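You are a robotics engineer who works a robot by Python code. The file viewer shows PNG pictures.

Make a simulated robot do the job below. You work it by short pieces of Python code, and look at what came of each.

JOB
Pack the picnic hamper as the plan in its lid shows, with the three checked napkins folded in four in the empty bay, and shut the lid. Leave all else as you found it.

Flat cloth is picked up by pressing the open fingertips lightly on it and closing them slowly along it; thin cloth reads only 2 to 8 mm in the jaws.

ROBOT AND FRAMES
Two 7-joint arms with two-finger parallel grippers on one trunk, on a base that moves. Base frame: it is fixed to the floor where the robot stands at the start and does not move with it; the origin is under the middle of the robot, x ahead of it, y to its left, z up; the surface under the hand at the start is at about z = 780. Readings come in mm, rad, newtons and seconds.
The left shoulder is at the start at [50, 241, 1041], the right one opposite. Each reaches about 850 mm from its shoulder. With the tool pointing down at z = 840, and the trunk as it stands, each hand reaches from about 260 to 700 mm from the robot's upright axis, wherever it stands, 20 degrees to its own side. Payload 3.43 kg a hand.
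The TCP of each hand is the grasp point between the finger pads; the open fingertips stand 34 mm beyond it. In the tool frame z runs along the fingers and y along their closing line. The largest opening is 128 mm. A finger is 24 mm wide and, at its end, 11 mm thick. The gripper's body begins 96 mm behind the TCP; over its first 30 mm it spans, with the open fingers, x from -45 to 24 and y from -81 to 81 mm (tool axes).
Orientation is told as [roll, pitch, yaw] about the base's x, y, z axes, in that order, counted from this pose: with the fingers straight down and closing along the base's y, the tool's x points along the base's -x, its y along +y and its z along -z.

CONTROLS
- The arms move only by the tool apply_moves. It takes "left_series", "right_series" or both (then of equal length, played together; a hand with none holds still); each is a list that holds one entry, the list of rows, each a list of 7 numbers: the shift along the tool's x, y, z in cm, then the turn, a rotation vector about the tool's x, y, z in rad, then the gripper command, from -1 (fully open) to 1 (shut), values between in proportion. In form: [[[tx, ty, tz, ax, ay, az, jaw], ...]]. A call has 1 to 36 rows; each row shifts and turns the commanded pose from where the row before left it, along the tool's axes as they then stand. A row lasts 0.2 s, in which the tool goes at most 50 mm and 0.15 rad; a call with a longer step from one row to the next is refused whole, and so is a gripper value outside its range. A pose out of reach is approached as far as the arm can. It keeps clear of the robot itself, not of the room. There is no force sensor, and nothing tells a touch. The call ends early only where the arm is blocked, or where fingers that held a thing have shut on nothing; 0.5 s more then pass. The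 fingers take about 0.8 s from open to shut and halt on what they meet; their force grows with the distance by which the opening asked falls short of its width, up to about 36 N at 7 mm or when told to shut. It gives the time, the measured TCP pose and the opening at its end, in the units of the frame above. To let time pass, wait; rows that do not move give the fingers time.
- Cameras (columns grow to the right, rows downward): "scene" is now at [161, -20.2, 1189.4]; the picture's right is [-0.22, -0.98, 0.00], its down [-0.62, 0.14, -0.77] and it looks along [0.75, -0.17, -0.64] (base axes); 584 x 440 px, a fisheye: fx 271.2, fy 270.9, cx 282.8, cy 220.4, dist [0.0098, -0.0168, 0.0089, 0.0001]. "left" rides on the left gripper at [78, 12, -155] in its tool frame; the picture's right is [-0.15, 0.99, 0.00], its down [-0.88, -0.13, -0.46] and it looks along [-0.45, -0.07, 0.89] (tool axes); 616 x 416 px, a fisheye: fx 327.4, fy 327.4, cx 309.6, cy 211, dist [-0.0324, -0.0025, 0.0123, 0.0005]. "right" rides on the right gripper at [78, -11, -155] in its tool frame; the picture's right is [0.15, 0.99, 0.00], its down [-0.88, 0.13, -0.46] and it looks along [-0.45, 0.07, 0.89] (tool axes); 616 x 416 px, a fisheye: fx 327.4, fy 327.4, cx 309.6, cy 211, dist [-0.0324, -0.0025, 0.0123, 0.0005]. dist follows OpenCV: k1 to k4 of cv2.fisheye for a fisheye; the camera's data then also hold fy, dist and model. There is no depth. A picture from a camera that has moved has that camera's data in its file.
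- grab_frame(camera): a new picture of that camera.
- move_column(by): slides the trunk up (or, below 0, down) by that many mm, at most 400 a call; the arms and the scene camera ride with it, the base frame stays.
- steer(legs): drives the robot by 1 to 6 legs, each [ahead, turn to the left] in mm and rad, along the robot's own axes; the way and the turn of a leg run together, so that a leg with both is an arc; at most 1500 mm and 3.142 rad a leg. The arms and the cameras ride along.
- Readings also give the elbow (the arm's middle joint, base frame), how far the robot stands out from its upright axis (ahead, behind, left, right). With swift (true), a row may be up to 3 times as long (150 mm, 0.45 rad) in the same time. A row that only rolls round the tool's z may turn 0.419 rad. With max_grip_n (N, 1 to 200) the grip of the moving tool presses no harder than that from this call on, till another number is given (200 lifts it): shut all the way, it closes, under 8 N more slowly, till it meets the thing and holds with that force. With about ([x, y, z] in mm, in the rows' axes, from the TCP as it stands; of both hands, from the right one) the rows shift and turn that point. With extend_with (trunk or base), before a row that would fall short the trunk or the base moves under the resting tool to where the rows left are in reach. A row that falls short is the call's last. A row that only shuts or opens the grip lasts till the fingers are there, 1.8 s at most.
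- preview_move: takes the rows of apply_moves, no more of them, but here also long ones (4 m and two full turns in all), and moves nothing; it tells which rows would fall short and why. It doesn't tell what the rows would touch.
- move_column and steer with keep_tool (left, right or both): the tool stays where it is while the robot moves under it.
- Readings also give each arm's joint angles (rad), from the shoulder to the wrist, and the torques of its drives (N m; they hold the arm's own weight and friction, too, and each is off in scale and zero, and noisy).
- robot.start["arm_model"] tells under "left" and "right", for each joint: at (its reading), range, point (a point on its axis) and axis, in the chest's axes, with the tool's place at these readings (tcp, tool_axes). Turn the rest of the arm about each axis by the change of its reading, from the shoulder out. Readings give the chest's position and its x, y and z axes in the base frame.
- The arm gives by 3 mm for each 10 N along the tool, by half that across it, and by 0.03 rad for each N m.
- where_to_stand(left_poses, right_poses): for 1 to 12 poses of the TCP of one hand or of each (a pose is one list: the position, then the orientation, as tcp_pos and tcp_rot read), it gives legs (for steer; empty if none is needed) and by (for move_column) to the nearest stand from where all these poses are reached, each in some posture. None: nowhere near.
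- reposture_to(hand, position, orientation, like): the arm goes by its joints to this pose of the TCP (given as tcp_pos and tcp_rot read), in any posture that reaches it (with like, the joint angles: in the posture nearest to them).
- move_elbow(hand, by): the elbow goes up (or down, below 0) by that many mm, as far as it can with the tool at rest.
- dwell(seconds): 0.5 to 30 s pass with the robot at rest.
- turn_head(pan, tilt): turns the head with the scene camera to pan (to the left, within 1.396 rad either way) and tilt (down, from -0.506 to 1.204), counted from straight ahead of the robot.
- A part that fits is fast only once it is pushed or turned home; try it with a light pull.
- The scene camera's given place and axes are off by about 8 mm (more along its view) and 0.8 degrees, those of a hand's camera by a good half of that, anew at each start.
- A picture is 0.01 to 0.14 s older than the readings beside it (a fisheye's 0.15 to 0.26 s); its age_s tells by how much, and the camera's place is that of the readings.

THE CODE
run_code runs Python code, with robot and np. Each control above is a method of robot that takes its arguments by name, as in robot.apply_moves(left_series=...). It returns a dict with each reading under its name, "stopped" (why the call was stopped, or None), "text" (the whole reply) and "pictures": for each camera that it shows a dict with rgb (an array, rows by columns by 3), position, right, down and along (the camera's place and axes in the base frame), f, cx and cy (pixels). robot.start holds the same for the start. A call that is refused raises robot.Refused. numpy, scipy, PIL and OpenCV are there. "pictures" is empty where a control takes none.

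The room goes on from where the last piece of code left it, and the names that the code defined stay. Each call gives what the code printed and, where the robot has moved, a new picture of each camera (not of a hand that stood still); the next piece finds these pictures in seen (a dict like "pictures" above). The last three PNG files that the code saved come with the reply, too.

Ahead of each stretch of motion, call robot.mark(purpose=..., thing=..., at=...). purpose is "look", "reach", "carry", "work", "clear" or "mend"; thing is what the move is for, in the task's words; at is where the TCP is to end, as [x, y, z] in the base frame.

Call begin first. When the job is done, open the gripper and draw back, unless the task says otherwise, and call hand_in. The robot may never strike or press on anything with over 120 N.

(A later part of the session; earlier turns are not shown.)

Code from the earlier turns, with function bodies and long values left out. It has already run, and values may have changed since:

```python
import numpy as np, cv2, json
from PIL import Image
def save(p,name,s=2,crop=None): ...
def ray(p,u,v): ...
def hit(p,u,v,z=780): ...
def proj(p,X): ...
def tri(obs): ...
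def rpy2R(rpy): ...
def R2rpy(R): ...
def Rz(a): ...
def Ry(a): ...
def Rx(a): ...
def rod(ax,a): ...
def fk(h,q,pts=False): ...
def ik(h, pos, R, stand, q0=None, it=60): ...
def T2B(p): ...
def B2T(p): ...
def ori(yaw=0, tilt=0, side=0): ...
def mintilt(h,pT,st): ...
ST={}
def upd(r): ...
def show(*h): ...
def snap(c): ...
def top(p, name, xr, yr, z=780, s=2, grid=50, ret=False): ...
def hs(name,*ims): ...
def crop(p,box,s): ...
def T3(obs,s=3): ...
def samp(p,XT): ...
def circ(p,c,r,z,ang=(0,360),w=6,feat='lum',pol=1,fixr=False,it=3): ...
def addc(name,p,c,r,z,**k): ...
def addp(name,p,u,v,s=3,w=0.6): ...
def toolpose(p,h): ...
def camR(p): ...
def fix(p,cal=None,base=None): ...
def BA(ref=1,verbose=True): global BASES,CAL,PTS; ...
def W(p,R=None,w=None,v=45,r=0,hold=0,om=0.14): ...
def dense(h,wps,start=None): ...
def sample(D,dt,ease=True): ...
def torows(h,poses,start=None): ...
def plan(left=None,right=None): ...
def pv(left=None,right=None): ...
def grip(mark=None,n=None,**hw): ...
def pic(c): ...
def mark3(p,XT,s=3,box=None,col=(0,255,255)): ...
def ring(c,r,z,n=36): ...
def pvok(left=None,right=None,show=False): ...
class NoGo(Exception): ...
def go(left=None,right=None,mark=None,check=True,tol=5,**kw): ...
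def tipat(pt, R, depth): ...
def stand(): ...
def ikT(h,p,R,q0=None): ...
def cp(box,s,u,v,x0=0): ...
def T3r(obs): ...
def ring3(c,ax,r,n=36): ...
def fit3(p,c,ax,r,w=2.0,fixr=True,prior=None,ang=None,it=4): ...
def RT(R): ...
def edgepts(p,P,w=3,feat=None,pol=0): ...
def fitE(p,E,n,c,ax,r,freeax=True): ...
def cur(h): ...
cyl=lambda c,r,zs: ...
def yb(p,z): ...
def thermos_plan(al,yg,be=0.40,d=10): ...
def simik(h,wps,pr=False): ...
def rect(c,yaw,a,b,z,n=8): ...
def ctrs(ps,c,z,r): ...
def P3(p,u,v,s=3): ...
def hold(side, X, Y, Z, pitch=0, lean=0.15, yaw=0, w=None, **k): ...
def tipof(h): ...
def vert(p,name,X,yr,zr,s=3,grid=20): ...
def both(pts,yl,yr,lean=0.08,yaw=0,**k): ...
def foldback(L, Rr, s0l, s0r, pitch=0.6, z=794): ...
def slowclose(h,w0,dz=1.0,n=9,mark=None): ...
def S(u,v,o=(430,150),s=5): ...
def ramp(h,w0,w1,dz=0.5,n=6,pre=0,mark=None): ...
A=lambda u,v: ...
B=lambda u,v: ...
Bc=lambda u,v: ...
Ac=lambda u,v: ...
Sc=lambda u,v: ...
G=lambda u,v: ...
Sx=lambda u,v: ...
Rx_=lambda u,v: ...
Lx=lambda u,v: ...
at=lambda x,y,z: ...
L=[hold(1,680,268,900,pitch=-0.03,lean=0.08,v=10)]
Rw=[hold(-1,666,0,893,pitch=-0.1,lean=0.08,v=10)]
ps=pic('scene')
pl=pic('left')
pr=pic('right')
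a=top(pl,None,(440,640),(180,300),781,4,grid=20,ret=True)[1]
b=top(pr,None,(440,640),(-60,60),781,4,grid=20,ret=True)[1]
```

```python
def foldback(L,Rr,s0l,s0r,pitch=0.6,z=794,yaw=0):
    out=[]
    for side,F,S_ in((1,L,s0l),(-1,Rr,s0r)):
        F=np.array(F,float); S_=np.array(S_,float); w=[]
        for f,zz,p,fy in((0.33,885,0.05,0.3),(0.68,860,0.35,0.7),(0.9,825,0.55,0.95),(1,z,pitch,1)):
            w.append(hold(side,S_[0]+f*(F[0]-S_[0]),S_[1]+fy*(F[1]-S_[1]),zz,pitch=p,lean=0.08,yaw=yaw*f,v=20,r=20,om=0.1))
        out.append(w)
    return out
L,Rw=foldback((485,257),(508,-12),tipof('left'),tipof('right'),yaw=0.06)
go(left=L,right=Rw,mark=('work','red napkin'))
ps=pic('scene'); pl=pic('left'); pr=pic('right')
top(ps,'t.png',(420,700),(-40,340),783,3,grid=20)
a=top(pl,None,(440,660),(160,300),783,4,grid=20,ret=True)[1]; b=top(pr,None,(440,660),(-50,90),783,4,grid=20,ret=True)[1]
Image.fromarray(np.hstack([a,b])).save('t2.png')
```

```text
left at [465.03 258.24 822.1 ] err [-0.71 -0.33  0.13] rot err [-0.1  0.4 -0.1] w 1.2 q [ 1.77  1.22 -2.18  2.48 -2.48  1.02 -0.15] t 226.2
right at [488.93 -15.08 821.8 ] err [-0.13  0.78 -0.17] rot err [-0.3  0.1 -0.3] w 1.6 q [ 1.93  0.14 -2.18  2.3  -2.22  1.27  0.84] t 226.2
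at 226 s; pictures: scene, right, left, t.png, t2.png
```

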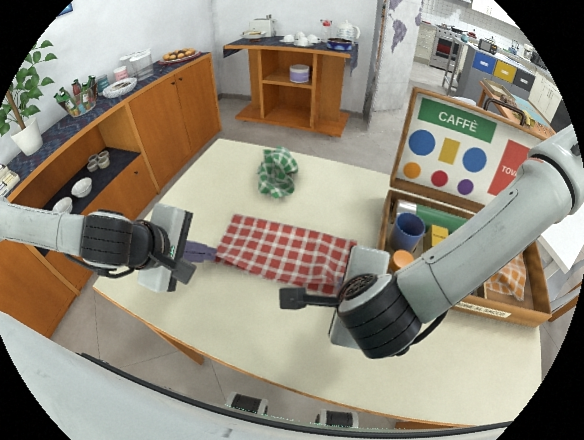

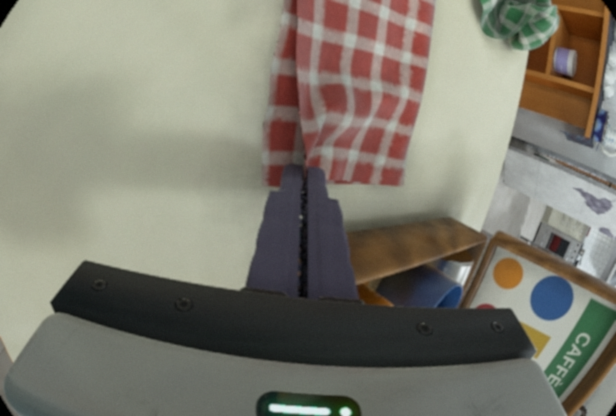

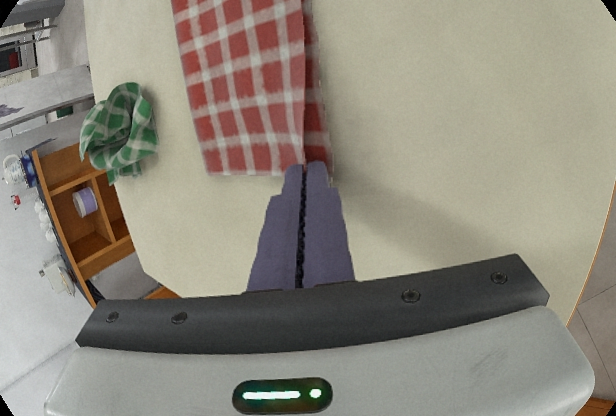

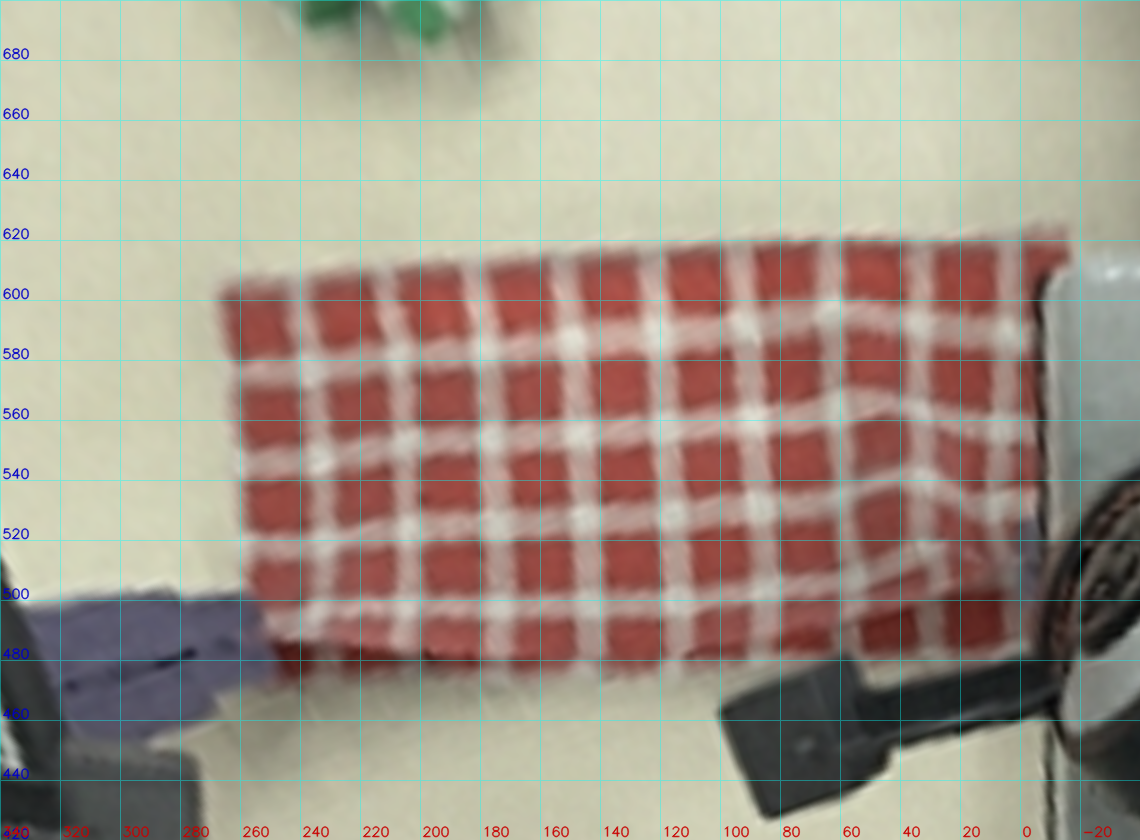

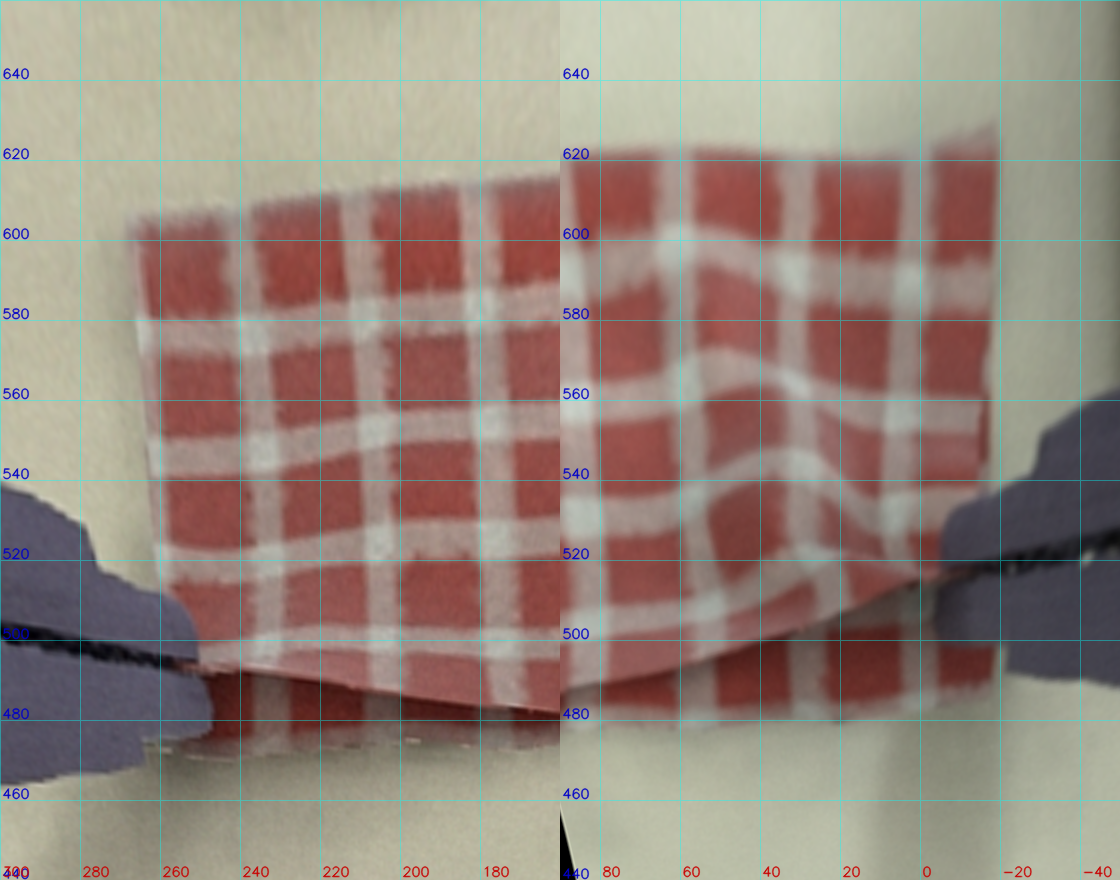

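```python
grip(left=16,right=16,mark=('clear','red napkin'))
L=[hold(1,481,281,797,pitch=0.6,lean=0.08,yaw=0.06,v=12,r=6),hold(1,478,300,850,pitch=0.45,lean=0.08,v=25)]
Rw=[hold(-1,503,-34,797,pitch=0.6,lean=0.08,yaw=0.06,v=12,r=6),hold(-1,490,-32,850,pitch=0.45,lean=0.08,v=25)]
go(left=L,right=Rw,mark=('clear','red napkin'))
ps=pic('scene'); pl=pic('left'); pr=pic('right')
top(ps,'t.png',(420,700),(-40,340),783,3,grid=20)
a=top(pl,None,(440,660),(160,300),783,4,grid=20,ret=True)[1]; b=top(pr,None,(440,660),(-50,90),783,4,grid=20,ret=True)[1]
Image.fromarray(np.hstack([a,b])).save('t2.png')
```

```text
left grip 16.4 [464.83 258.27 822.  ] None
right grip 15.6 [489.12 -15.73 821.8 ] None
left at [463.6  303.61 880.6 ] err [0.34 0.89 0.08] rot err [-0.4  0.1 -0. ] w 16.4 q [ 2.    1.38 -2.07  2.37 -1.86  1.1  -0.7 ] t 228.8
right at [474.24 -34.98 880.8 ] err [-1.01 -0.27  0.28] rot err [ 0.4  0.  -0.2] w 15.6 q [ 2.1   0.31 -2.05  2.35 -1.87  1.19  0.65] t 228.8
at 229 s; pictures: scene, right, left, t.png, t2.png
```

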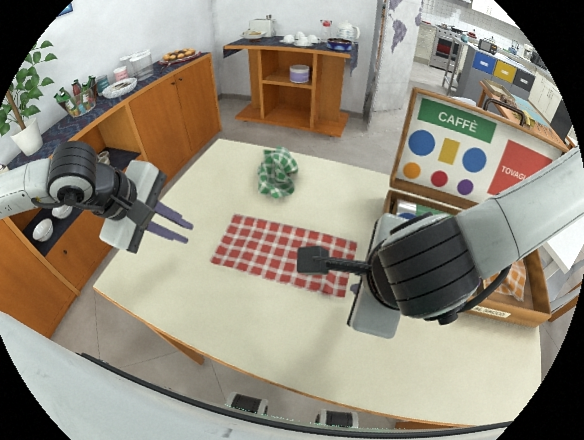

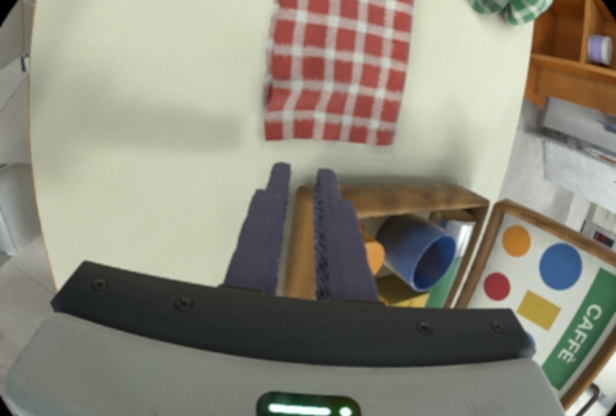

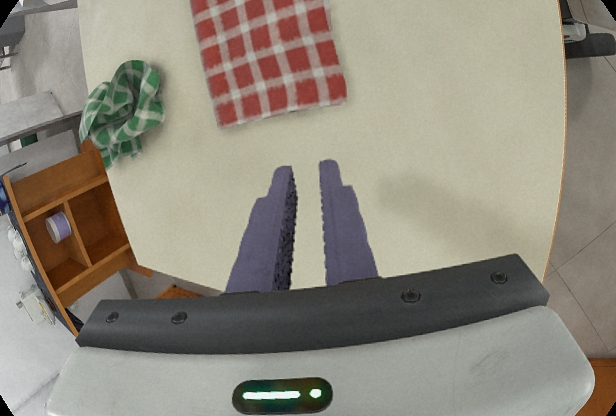

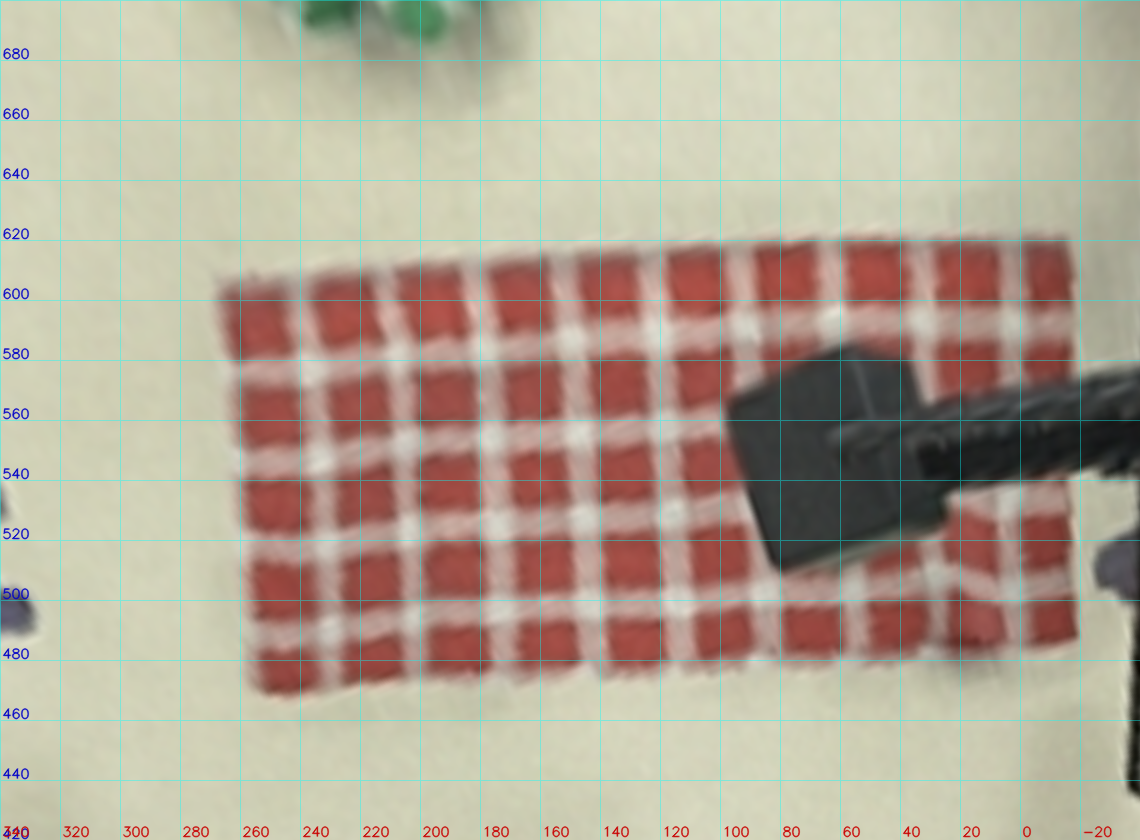

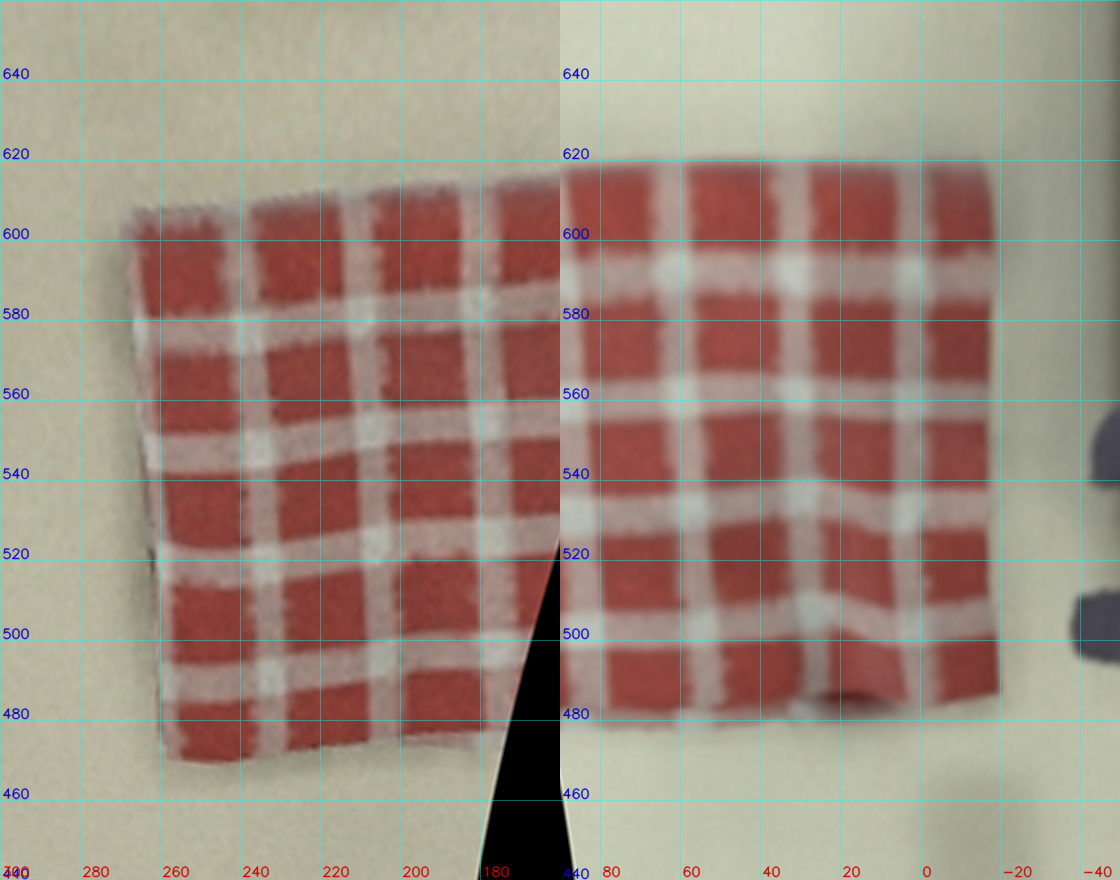

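```python
C=np.array([541,122,0.]); yw=0.05
rw=[W((515,45,895),ori(-0.75,0.05),r=35),W(C+[0,0,850],ori(yw),w=50,v=35,r=10),W(C+[0,0,826],ori(yw),v=15)]
lw=[hold(1,590,350,895,pitch=0.45,lean=0.1,r=35),hold(1,720,345,900,pitch=0.5,lean=0.1,w=26,r=10),hold(1,750,340,895,pitch=0.52,lean=0.1,v=15)]
print(simik('left',lw),simik('right',rw))
go(left=lw,right=rw,mark=('reach','red napkin'))
t0=np.array(ST['right_joint torques'])
go(right=[W(C+[0,0,812.5],ori(yw),v=8)],mark=('reach','red napkin'))
t1=np.array(ST['right_joint torques']); print(t0,t1,t1-t0)
pr=pic('right'); save(pr,'r.png',2); pl=pic('left'); PC=pl; save(pl,'l.png',2)
```

```text
(np.float64(0.1), array([0.95, 1.11, 0.51, 0.23, 1.06, 0.92, 1.74])) (np.float64(0.1), array([0.87, 0.31, 0.53, 0.2 , 1.05, 0.67, 1.26]))
left at [733.32 342.76 924.3 ] err [ 0.13 -0.63 -0.06] rot err [0.2 0.3 0.1] w 24.2 q [ 1.81  0.7  -1.91  1.22 -1.41  0.95 -1.25] t 232.4
right at [541.89 121.61 825.  ] err [ 0.89 -0.39 -1.  ] rot err [-0.1 -0.1  0.1] w 48.4 q [ 1.69 -0.09 -1.87  1.25 -1.36  1.32 -1.74] t 232.4
right at [541.49 122.2  815.5 ] err [0.49 0.2  3.  ] rot err [ 0.  -0.2  0. ] w 48.4 q [ 1.67 -0.09 -1.88  1.24 -1.37  1.3  -1.74] t 233.3
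[14.85  0.91  5.17 -0.42 -0.08 -0.04  0.03] [13.33  0.29  3.9  -0.02  0.19  0.22  0.  ] [-1.52 -0.62 -1.27  0.4   0.27  0.26 -0.03]
at 233 s; pictures: scene, right, left, r.png, l.png
```

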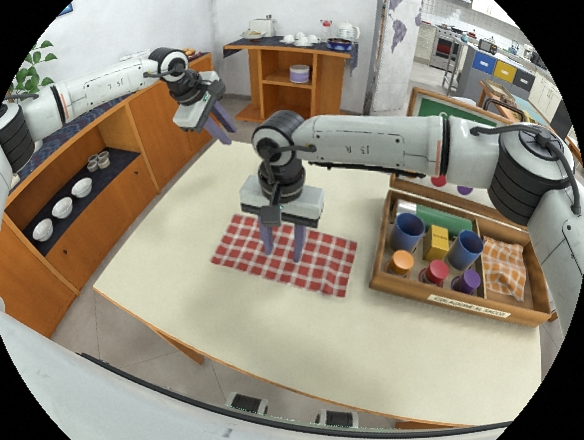

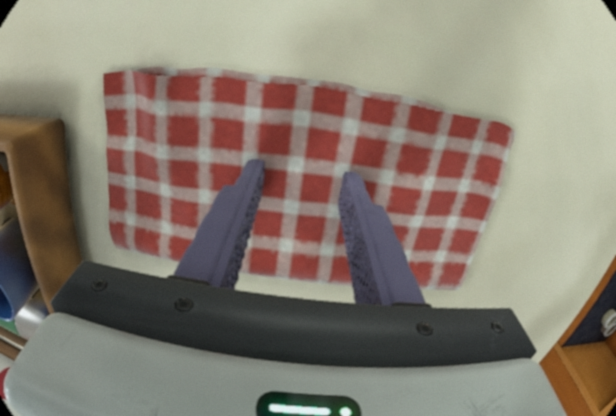

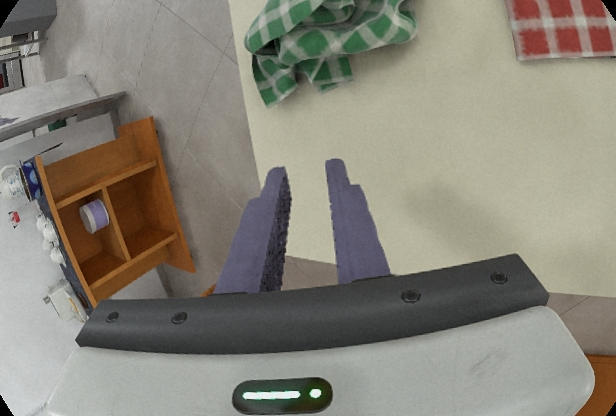

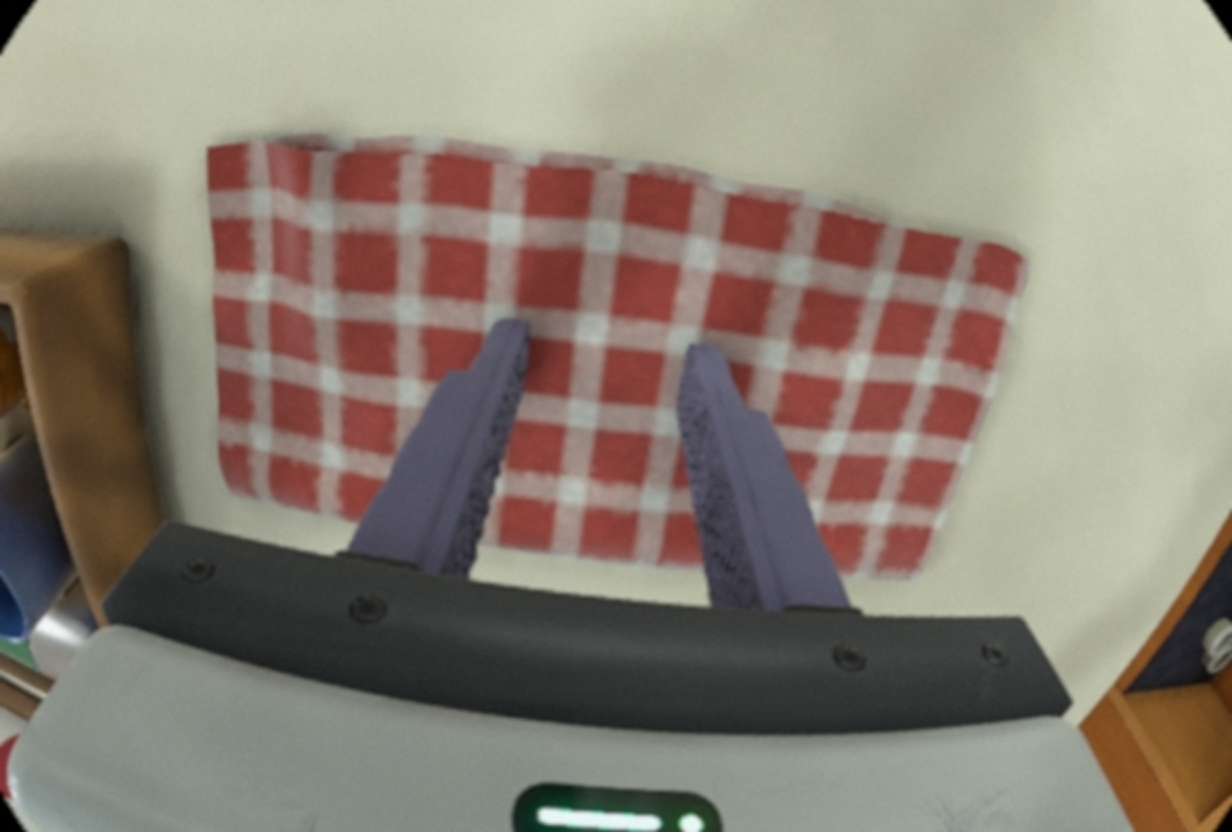

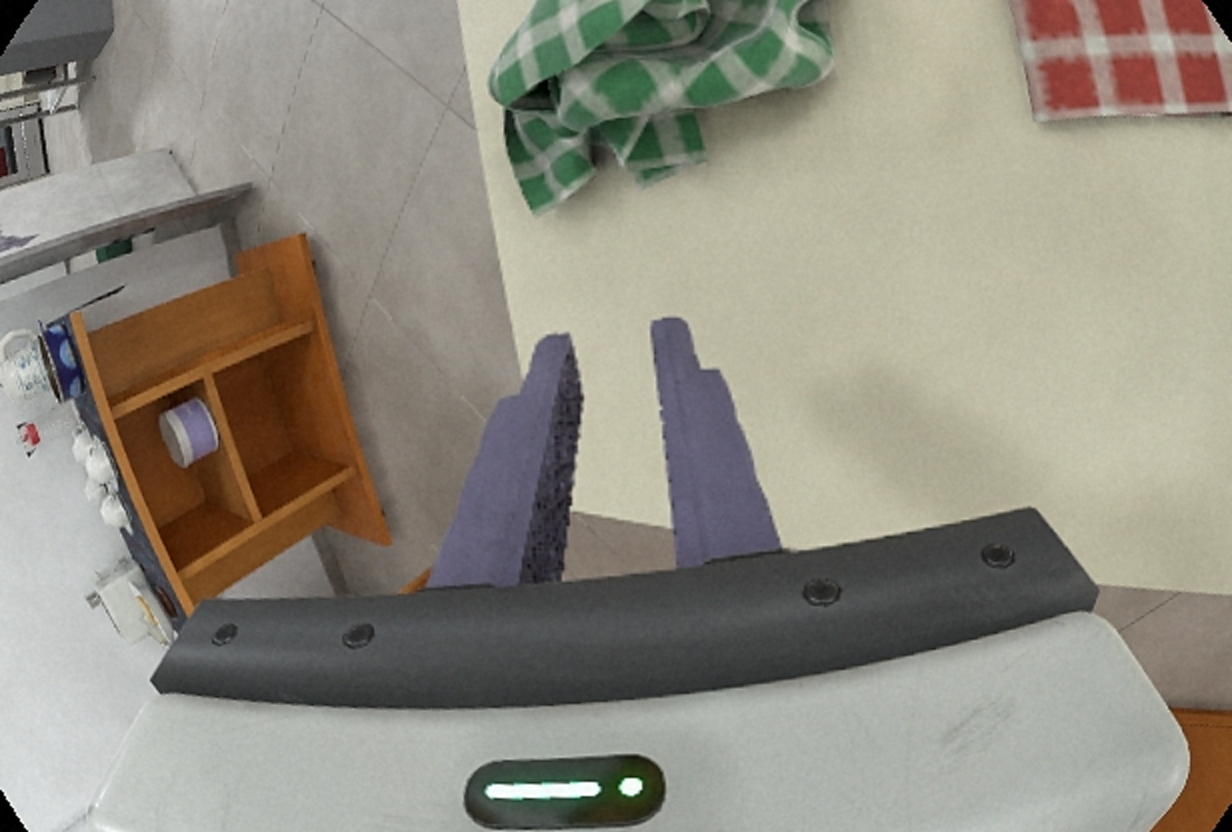

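```python
slowclose('right',48,dz=0.6,n=9,mark=('work','red napkin'))
ps=pic('scene'); pr=pic('right')
a=top(pr,None,(440,660),(-40,300),783,3,grid=20,ret=True)[1]
b=top(ps,None,(440,660),(-40,300),783,3,grid=20,ret=True)[1]
Image.fromarray(np.vstack([a,b])).save('t.png')
hs('h.png',crop(ps,(205,195,365,310),6))
```

```text
right w 2.0 [541.11 122.37 815.5 ] None [12.14, 0.54, 3.35, 0.01, 0.1, 0.08, -0.01] 237.6
at 238 s; pictures: scene, right, t.png, h.png
```

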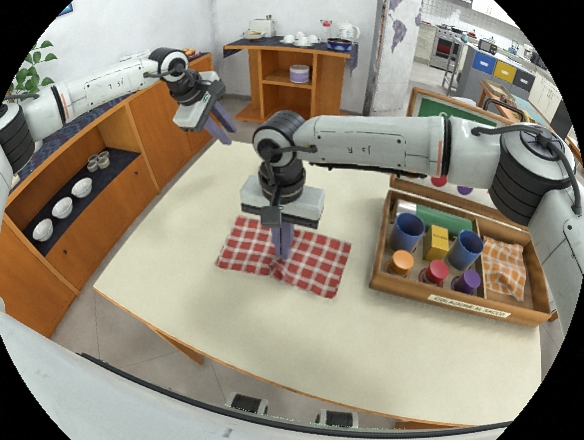

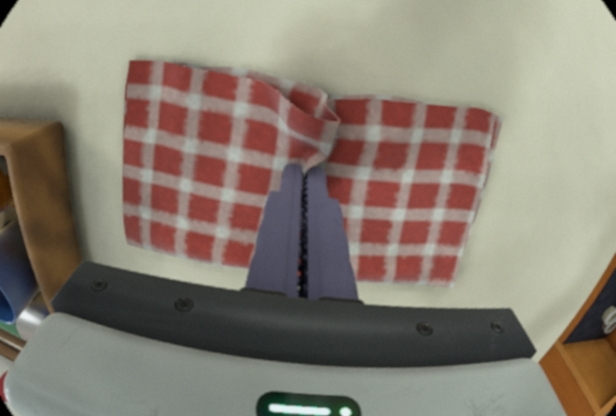

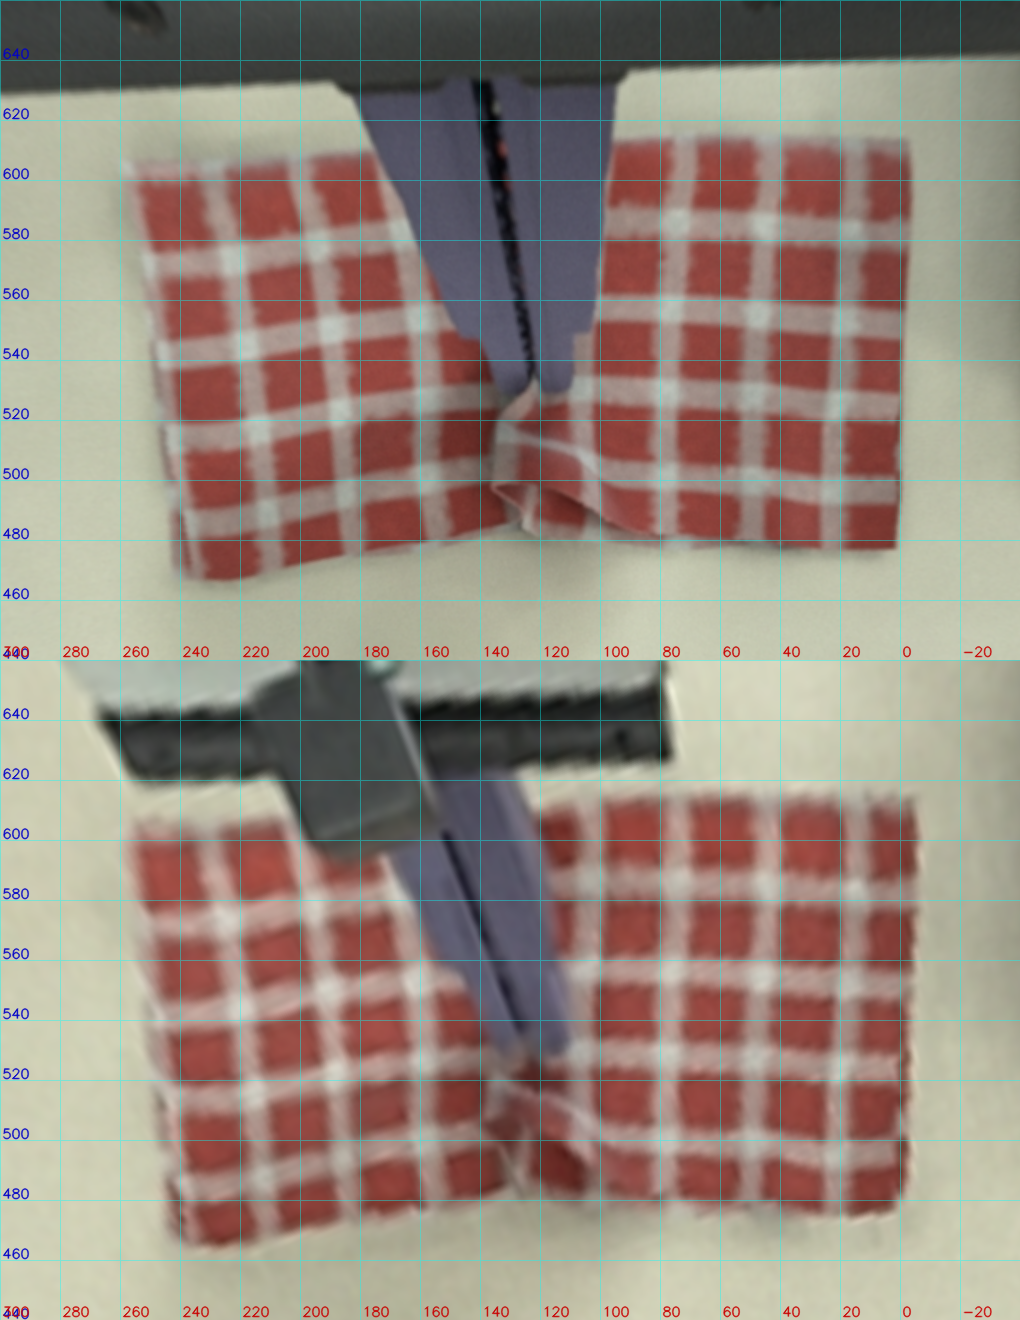

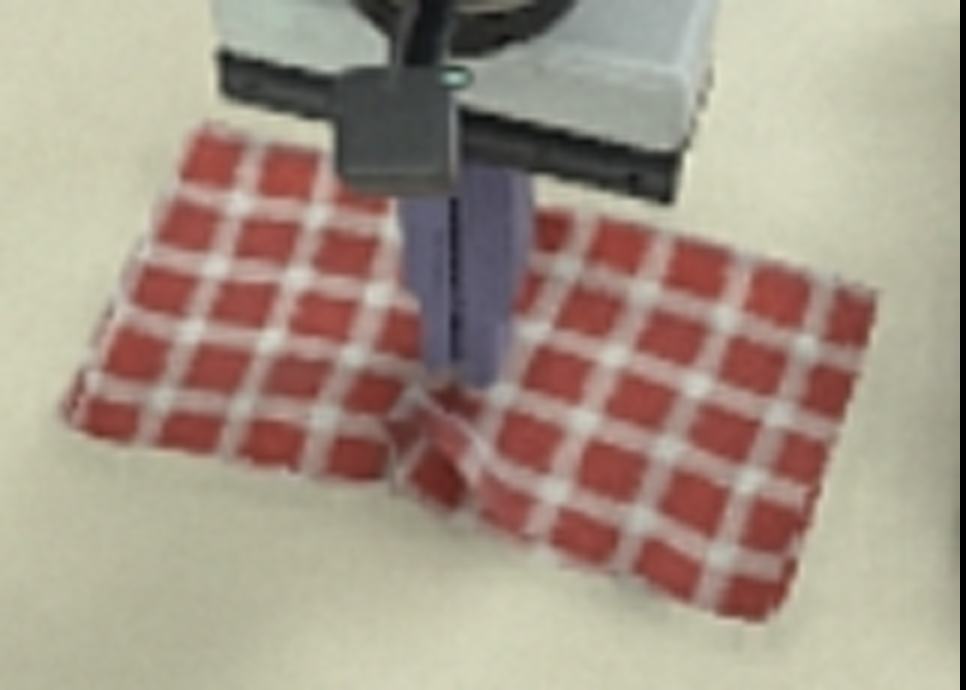

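```python
go(right=[W(C+[0,0,850],ori(yw),v=10)],mark=('work','red napkin'))
ps=pic('scene'); pr=pic('right')
hs('h.png',crop(ps,(205,185,365,310),6))
save(pr,'r.png',2)
```

```text
right at [541.24 121.94 846.5 ] err [ 0.24 -0.06 -3.5 ] rot err [-0.5  0.   0.1] w 2.0 q [ 1.73 -0.09 -1.86  1.24 -1.31  1.35 -1.75] t 238.9
at 239 s; pictures: scene, right, h.png, r.png
```

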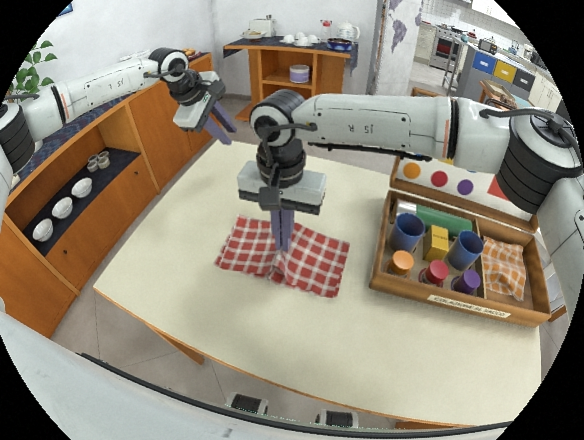

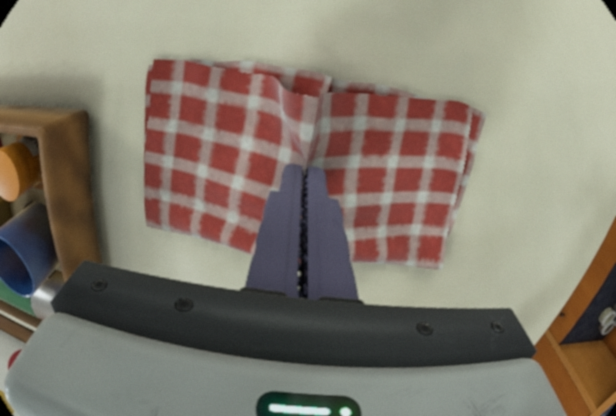

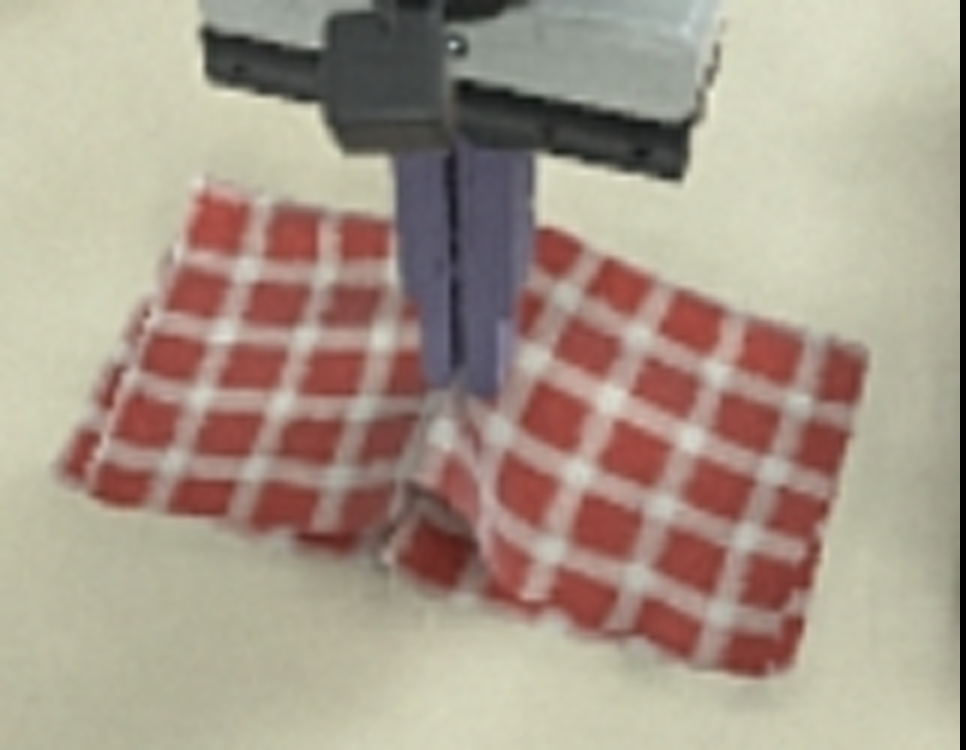

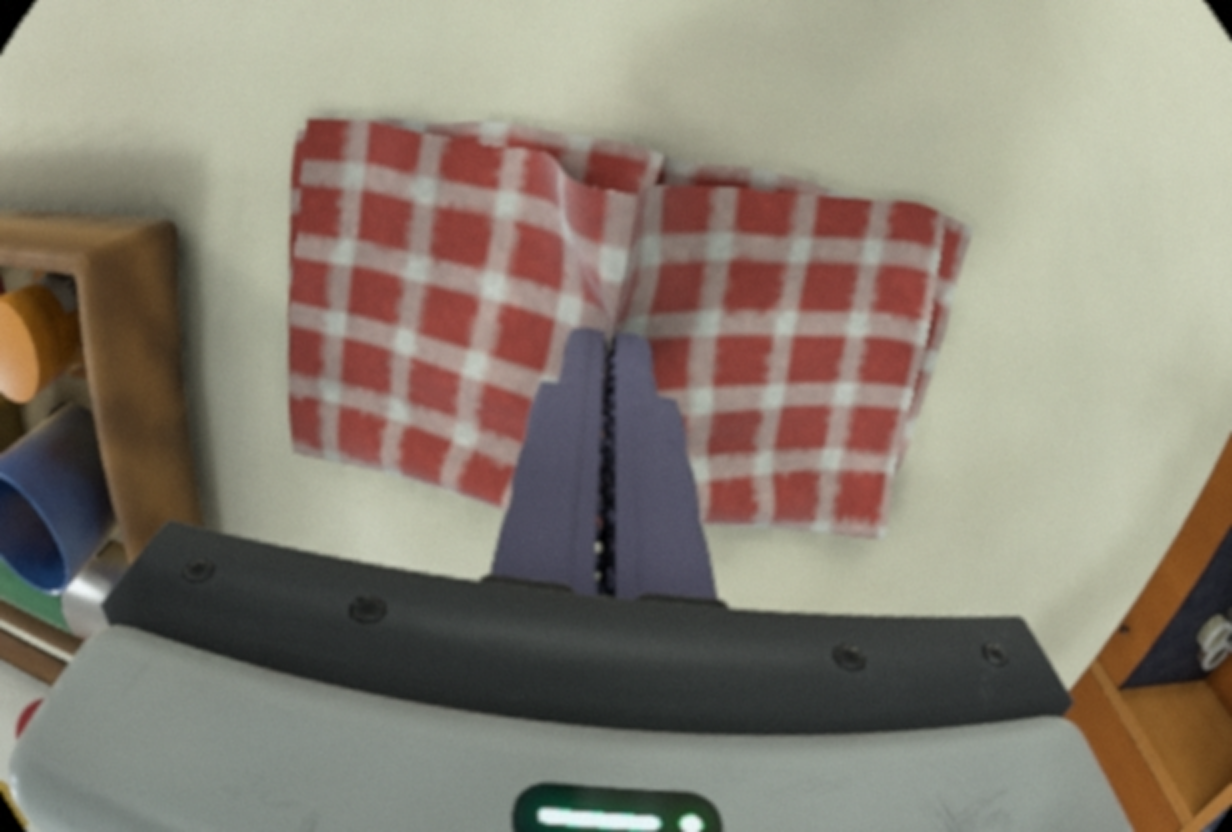

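```python
ps=pic('scene'); pr=pic('right')
hs('h.png',crop(ps,(250,240,320,295),14)); hs('r.png',crop(pr,(240,50,380,170),7))
print(T3r([(ps,*S(385,565,(205,185),6)),(pr,*S(662,155,(0,0),2))]))
print('top edge',T3r([(ps,*S(410,482,(205,185),6)),(pr,*S(635,195,(0,0),2))]))
a=top(pr,None,(440,660),(-40,300),783,3,grid=20,ret=True)[1]
b=top(ps,None,(440,660),(-40,300),783,3,grid=20,ret=True)[1]
Image.fromarray(np.vstack([a,b])).save('t.png')
```

```text
(array([474.77, 126.32, 786.73]), [0.2, 0.2])
top edge (array([485.04, 119.47, 825.27]), [0.6, 0.6])
at 239 s; pictures: h.png, r.png, t.png
```

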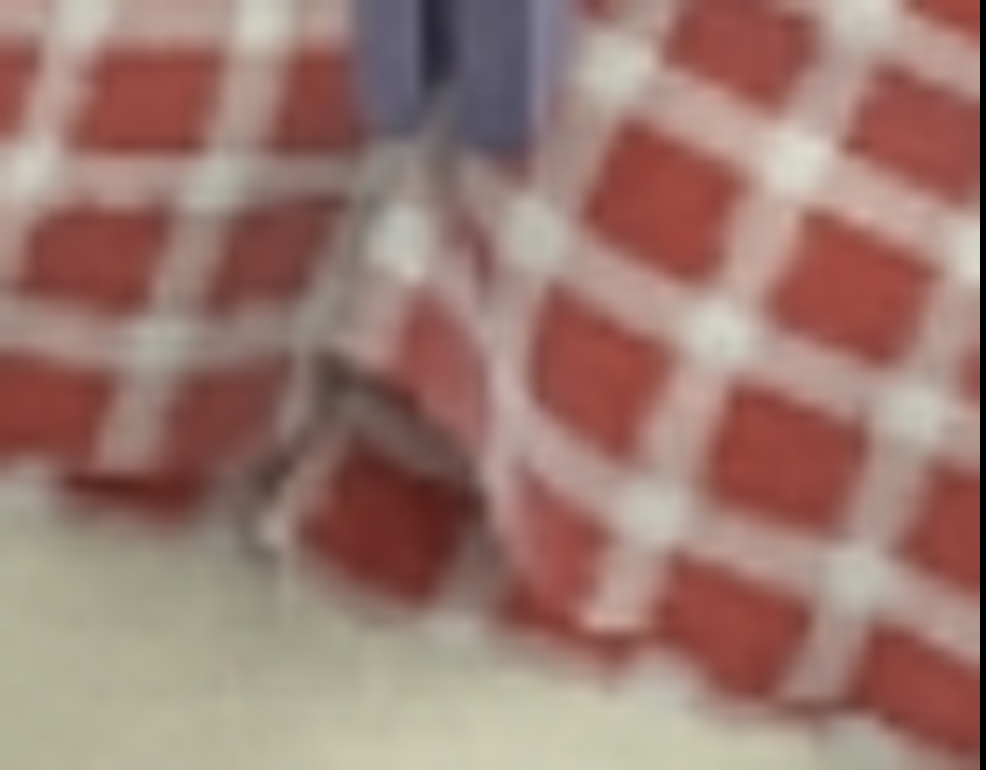

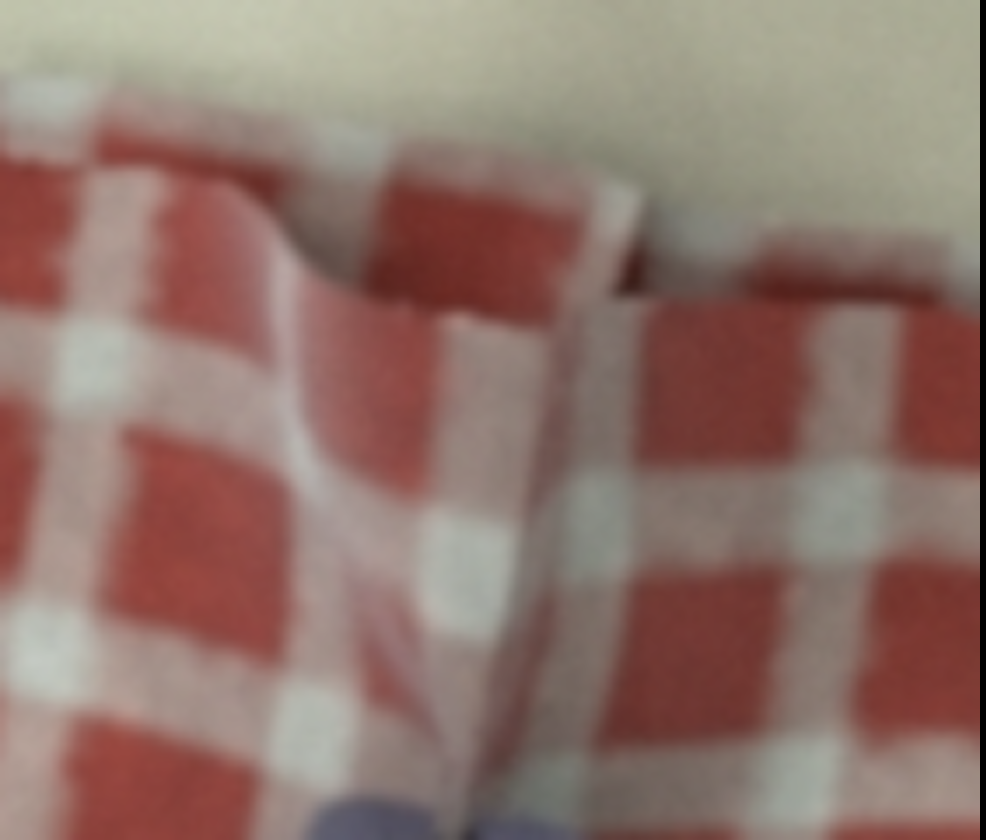

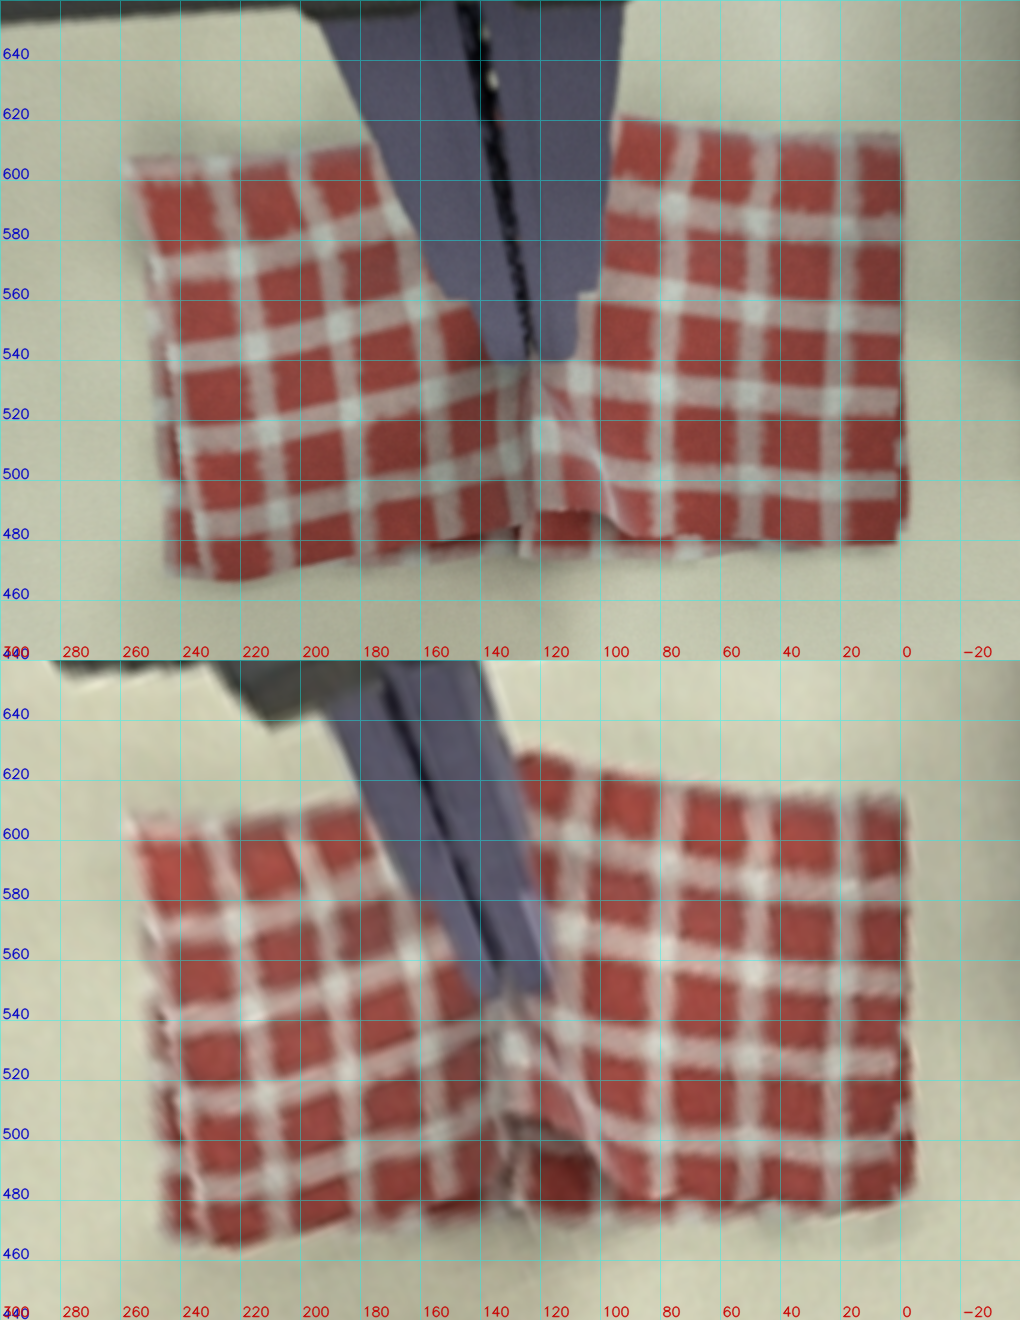

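```python
go(right=[W(C+[0,0,814],ori(yw),v=12)],mark=('mend','red napkin'))
ramp('right',2,76,dz=0.5,n=8,mark=('mend','red napkin'))
ps=pic('scene'); pr=pic('right')
a=top(pr,None,(440,660),(-40,300),783,3,grid=20,ret=True)[1]
b=top(ps,None,(440,660),(-40,300),783,3,grid=20,ret=True)[1]
Image.fromarray(np.vstack([a,b])).save('t.png')
hs('h.png',crop(ps,(205,195,365,310),6))
```

```text
right at [540.71 121.84 815.5 ] err [-0.29 -0.16  1.5 ] rot err [ 0.1 -0.1  0.3] w 2.0 q [ 1.68 -0.09 -1.89  1.25 -1.36  1.29 -1.74] t 240.3
right w 76.0 [540.99 122.8  815.5 ] None [13.77, 0.42, 3.78, -0.76, -0.06, 0.25, -0.01] 247.2
at 247 s; pictures: scene, right, t.png, h.png
```

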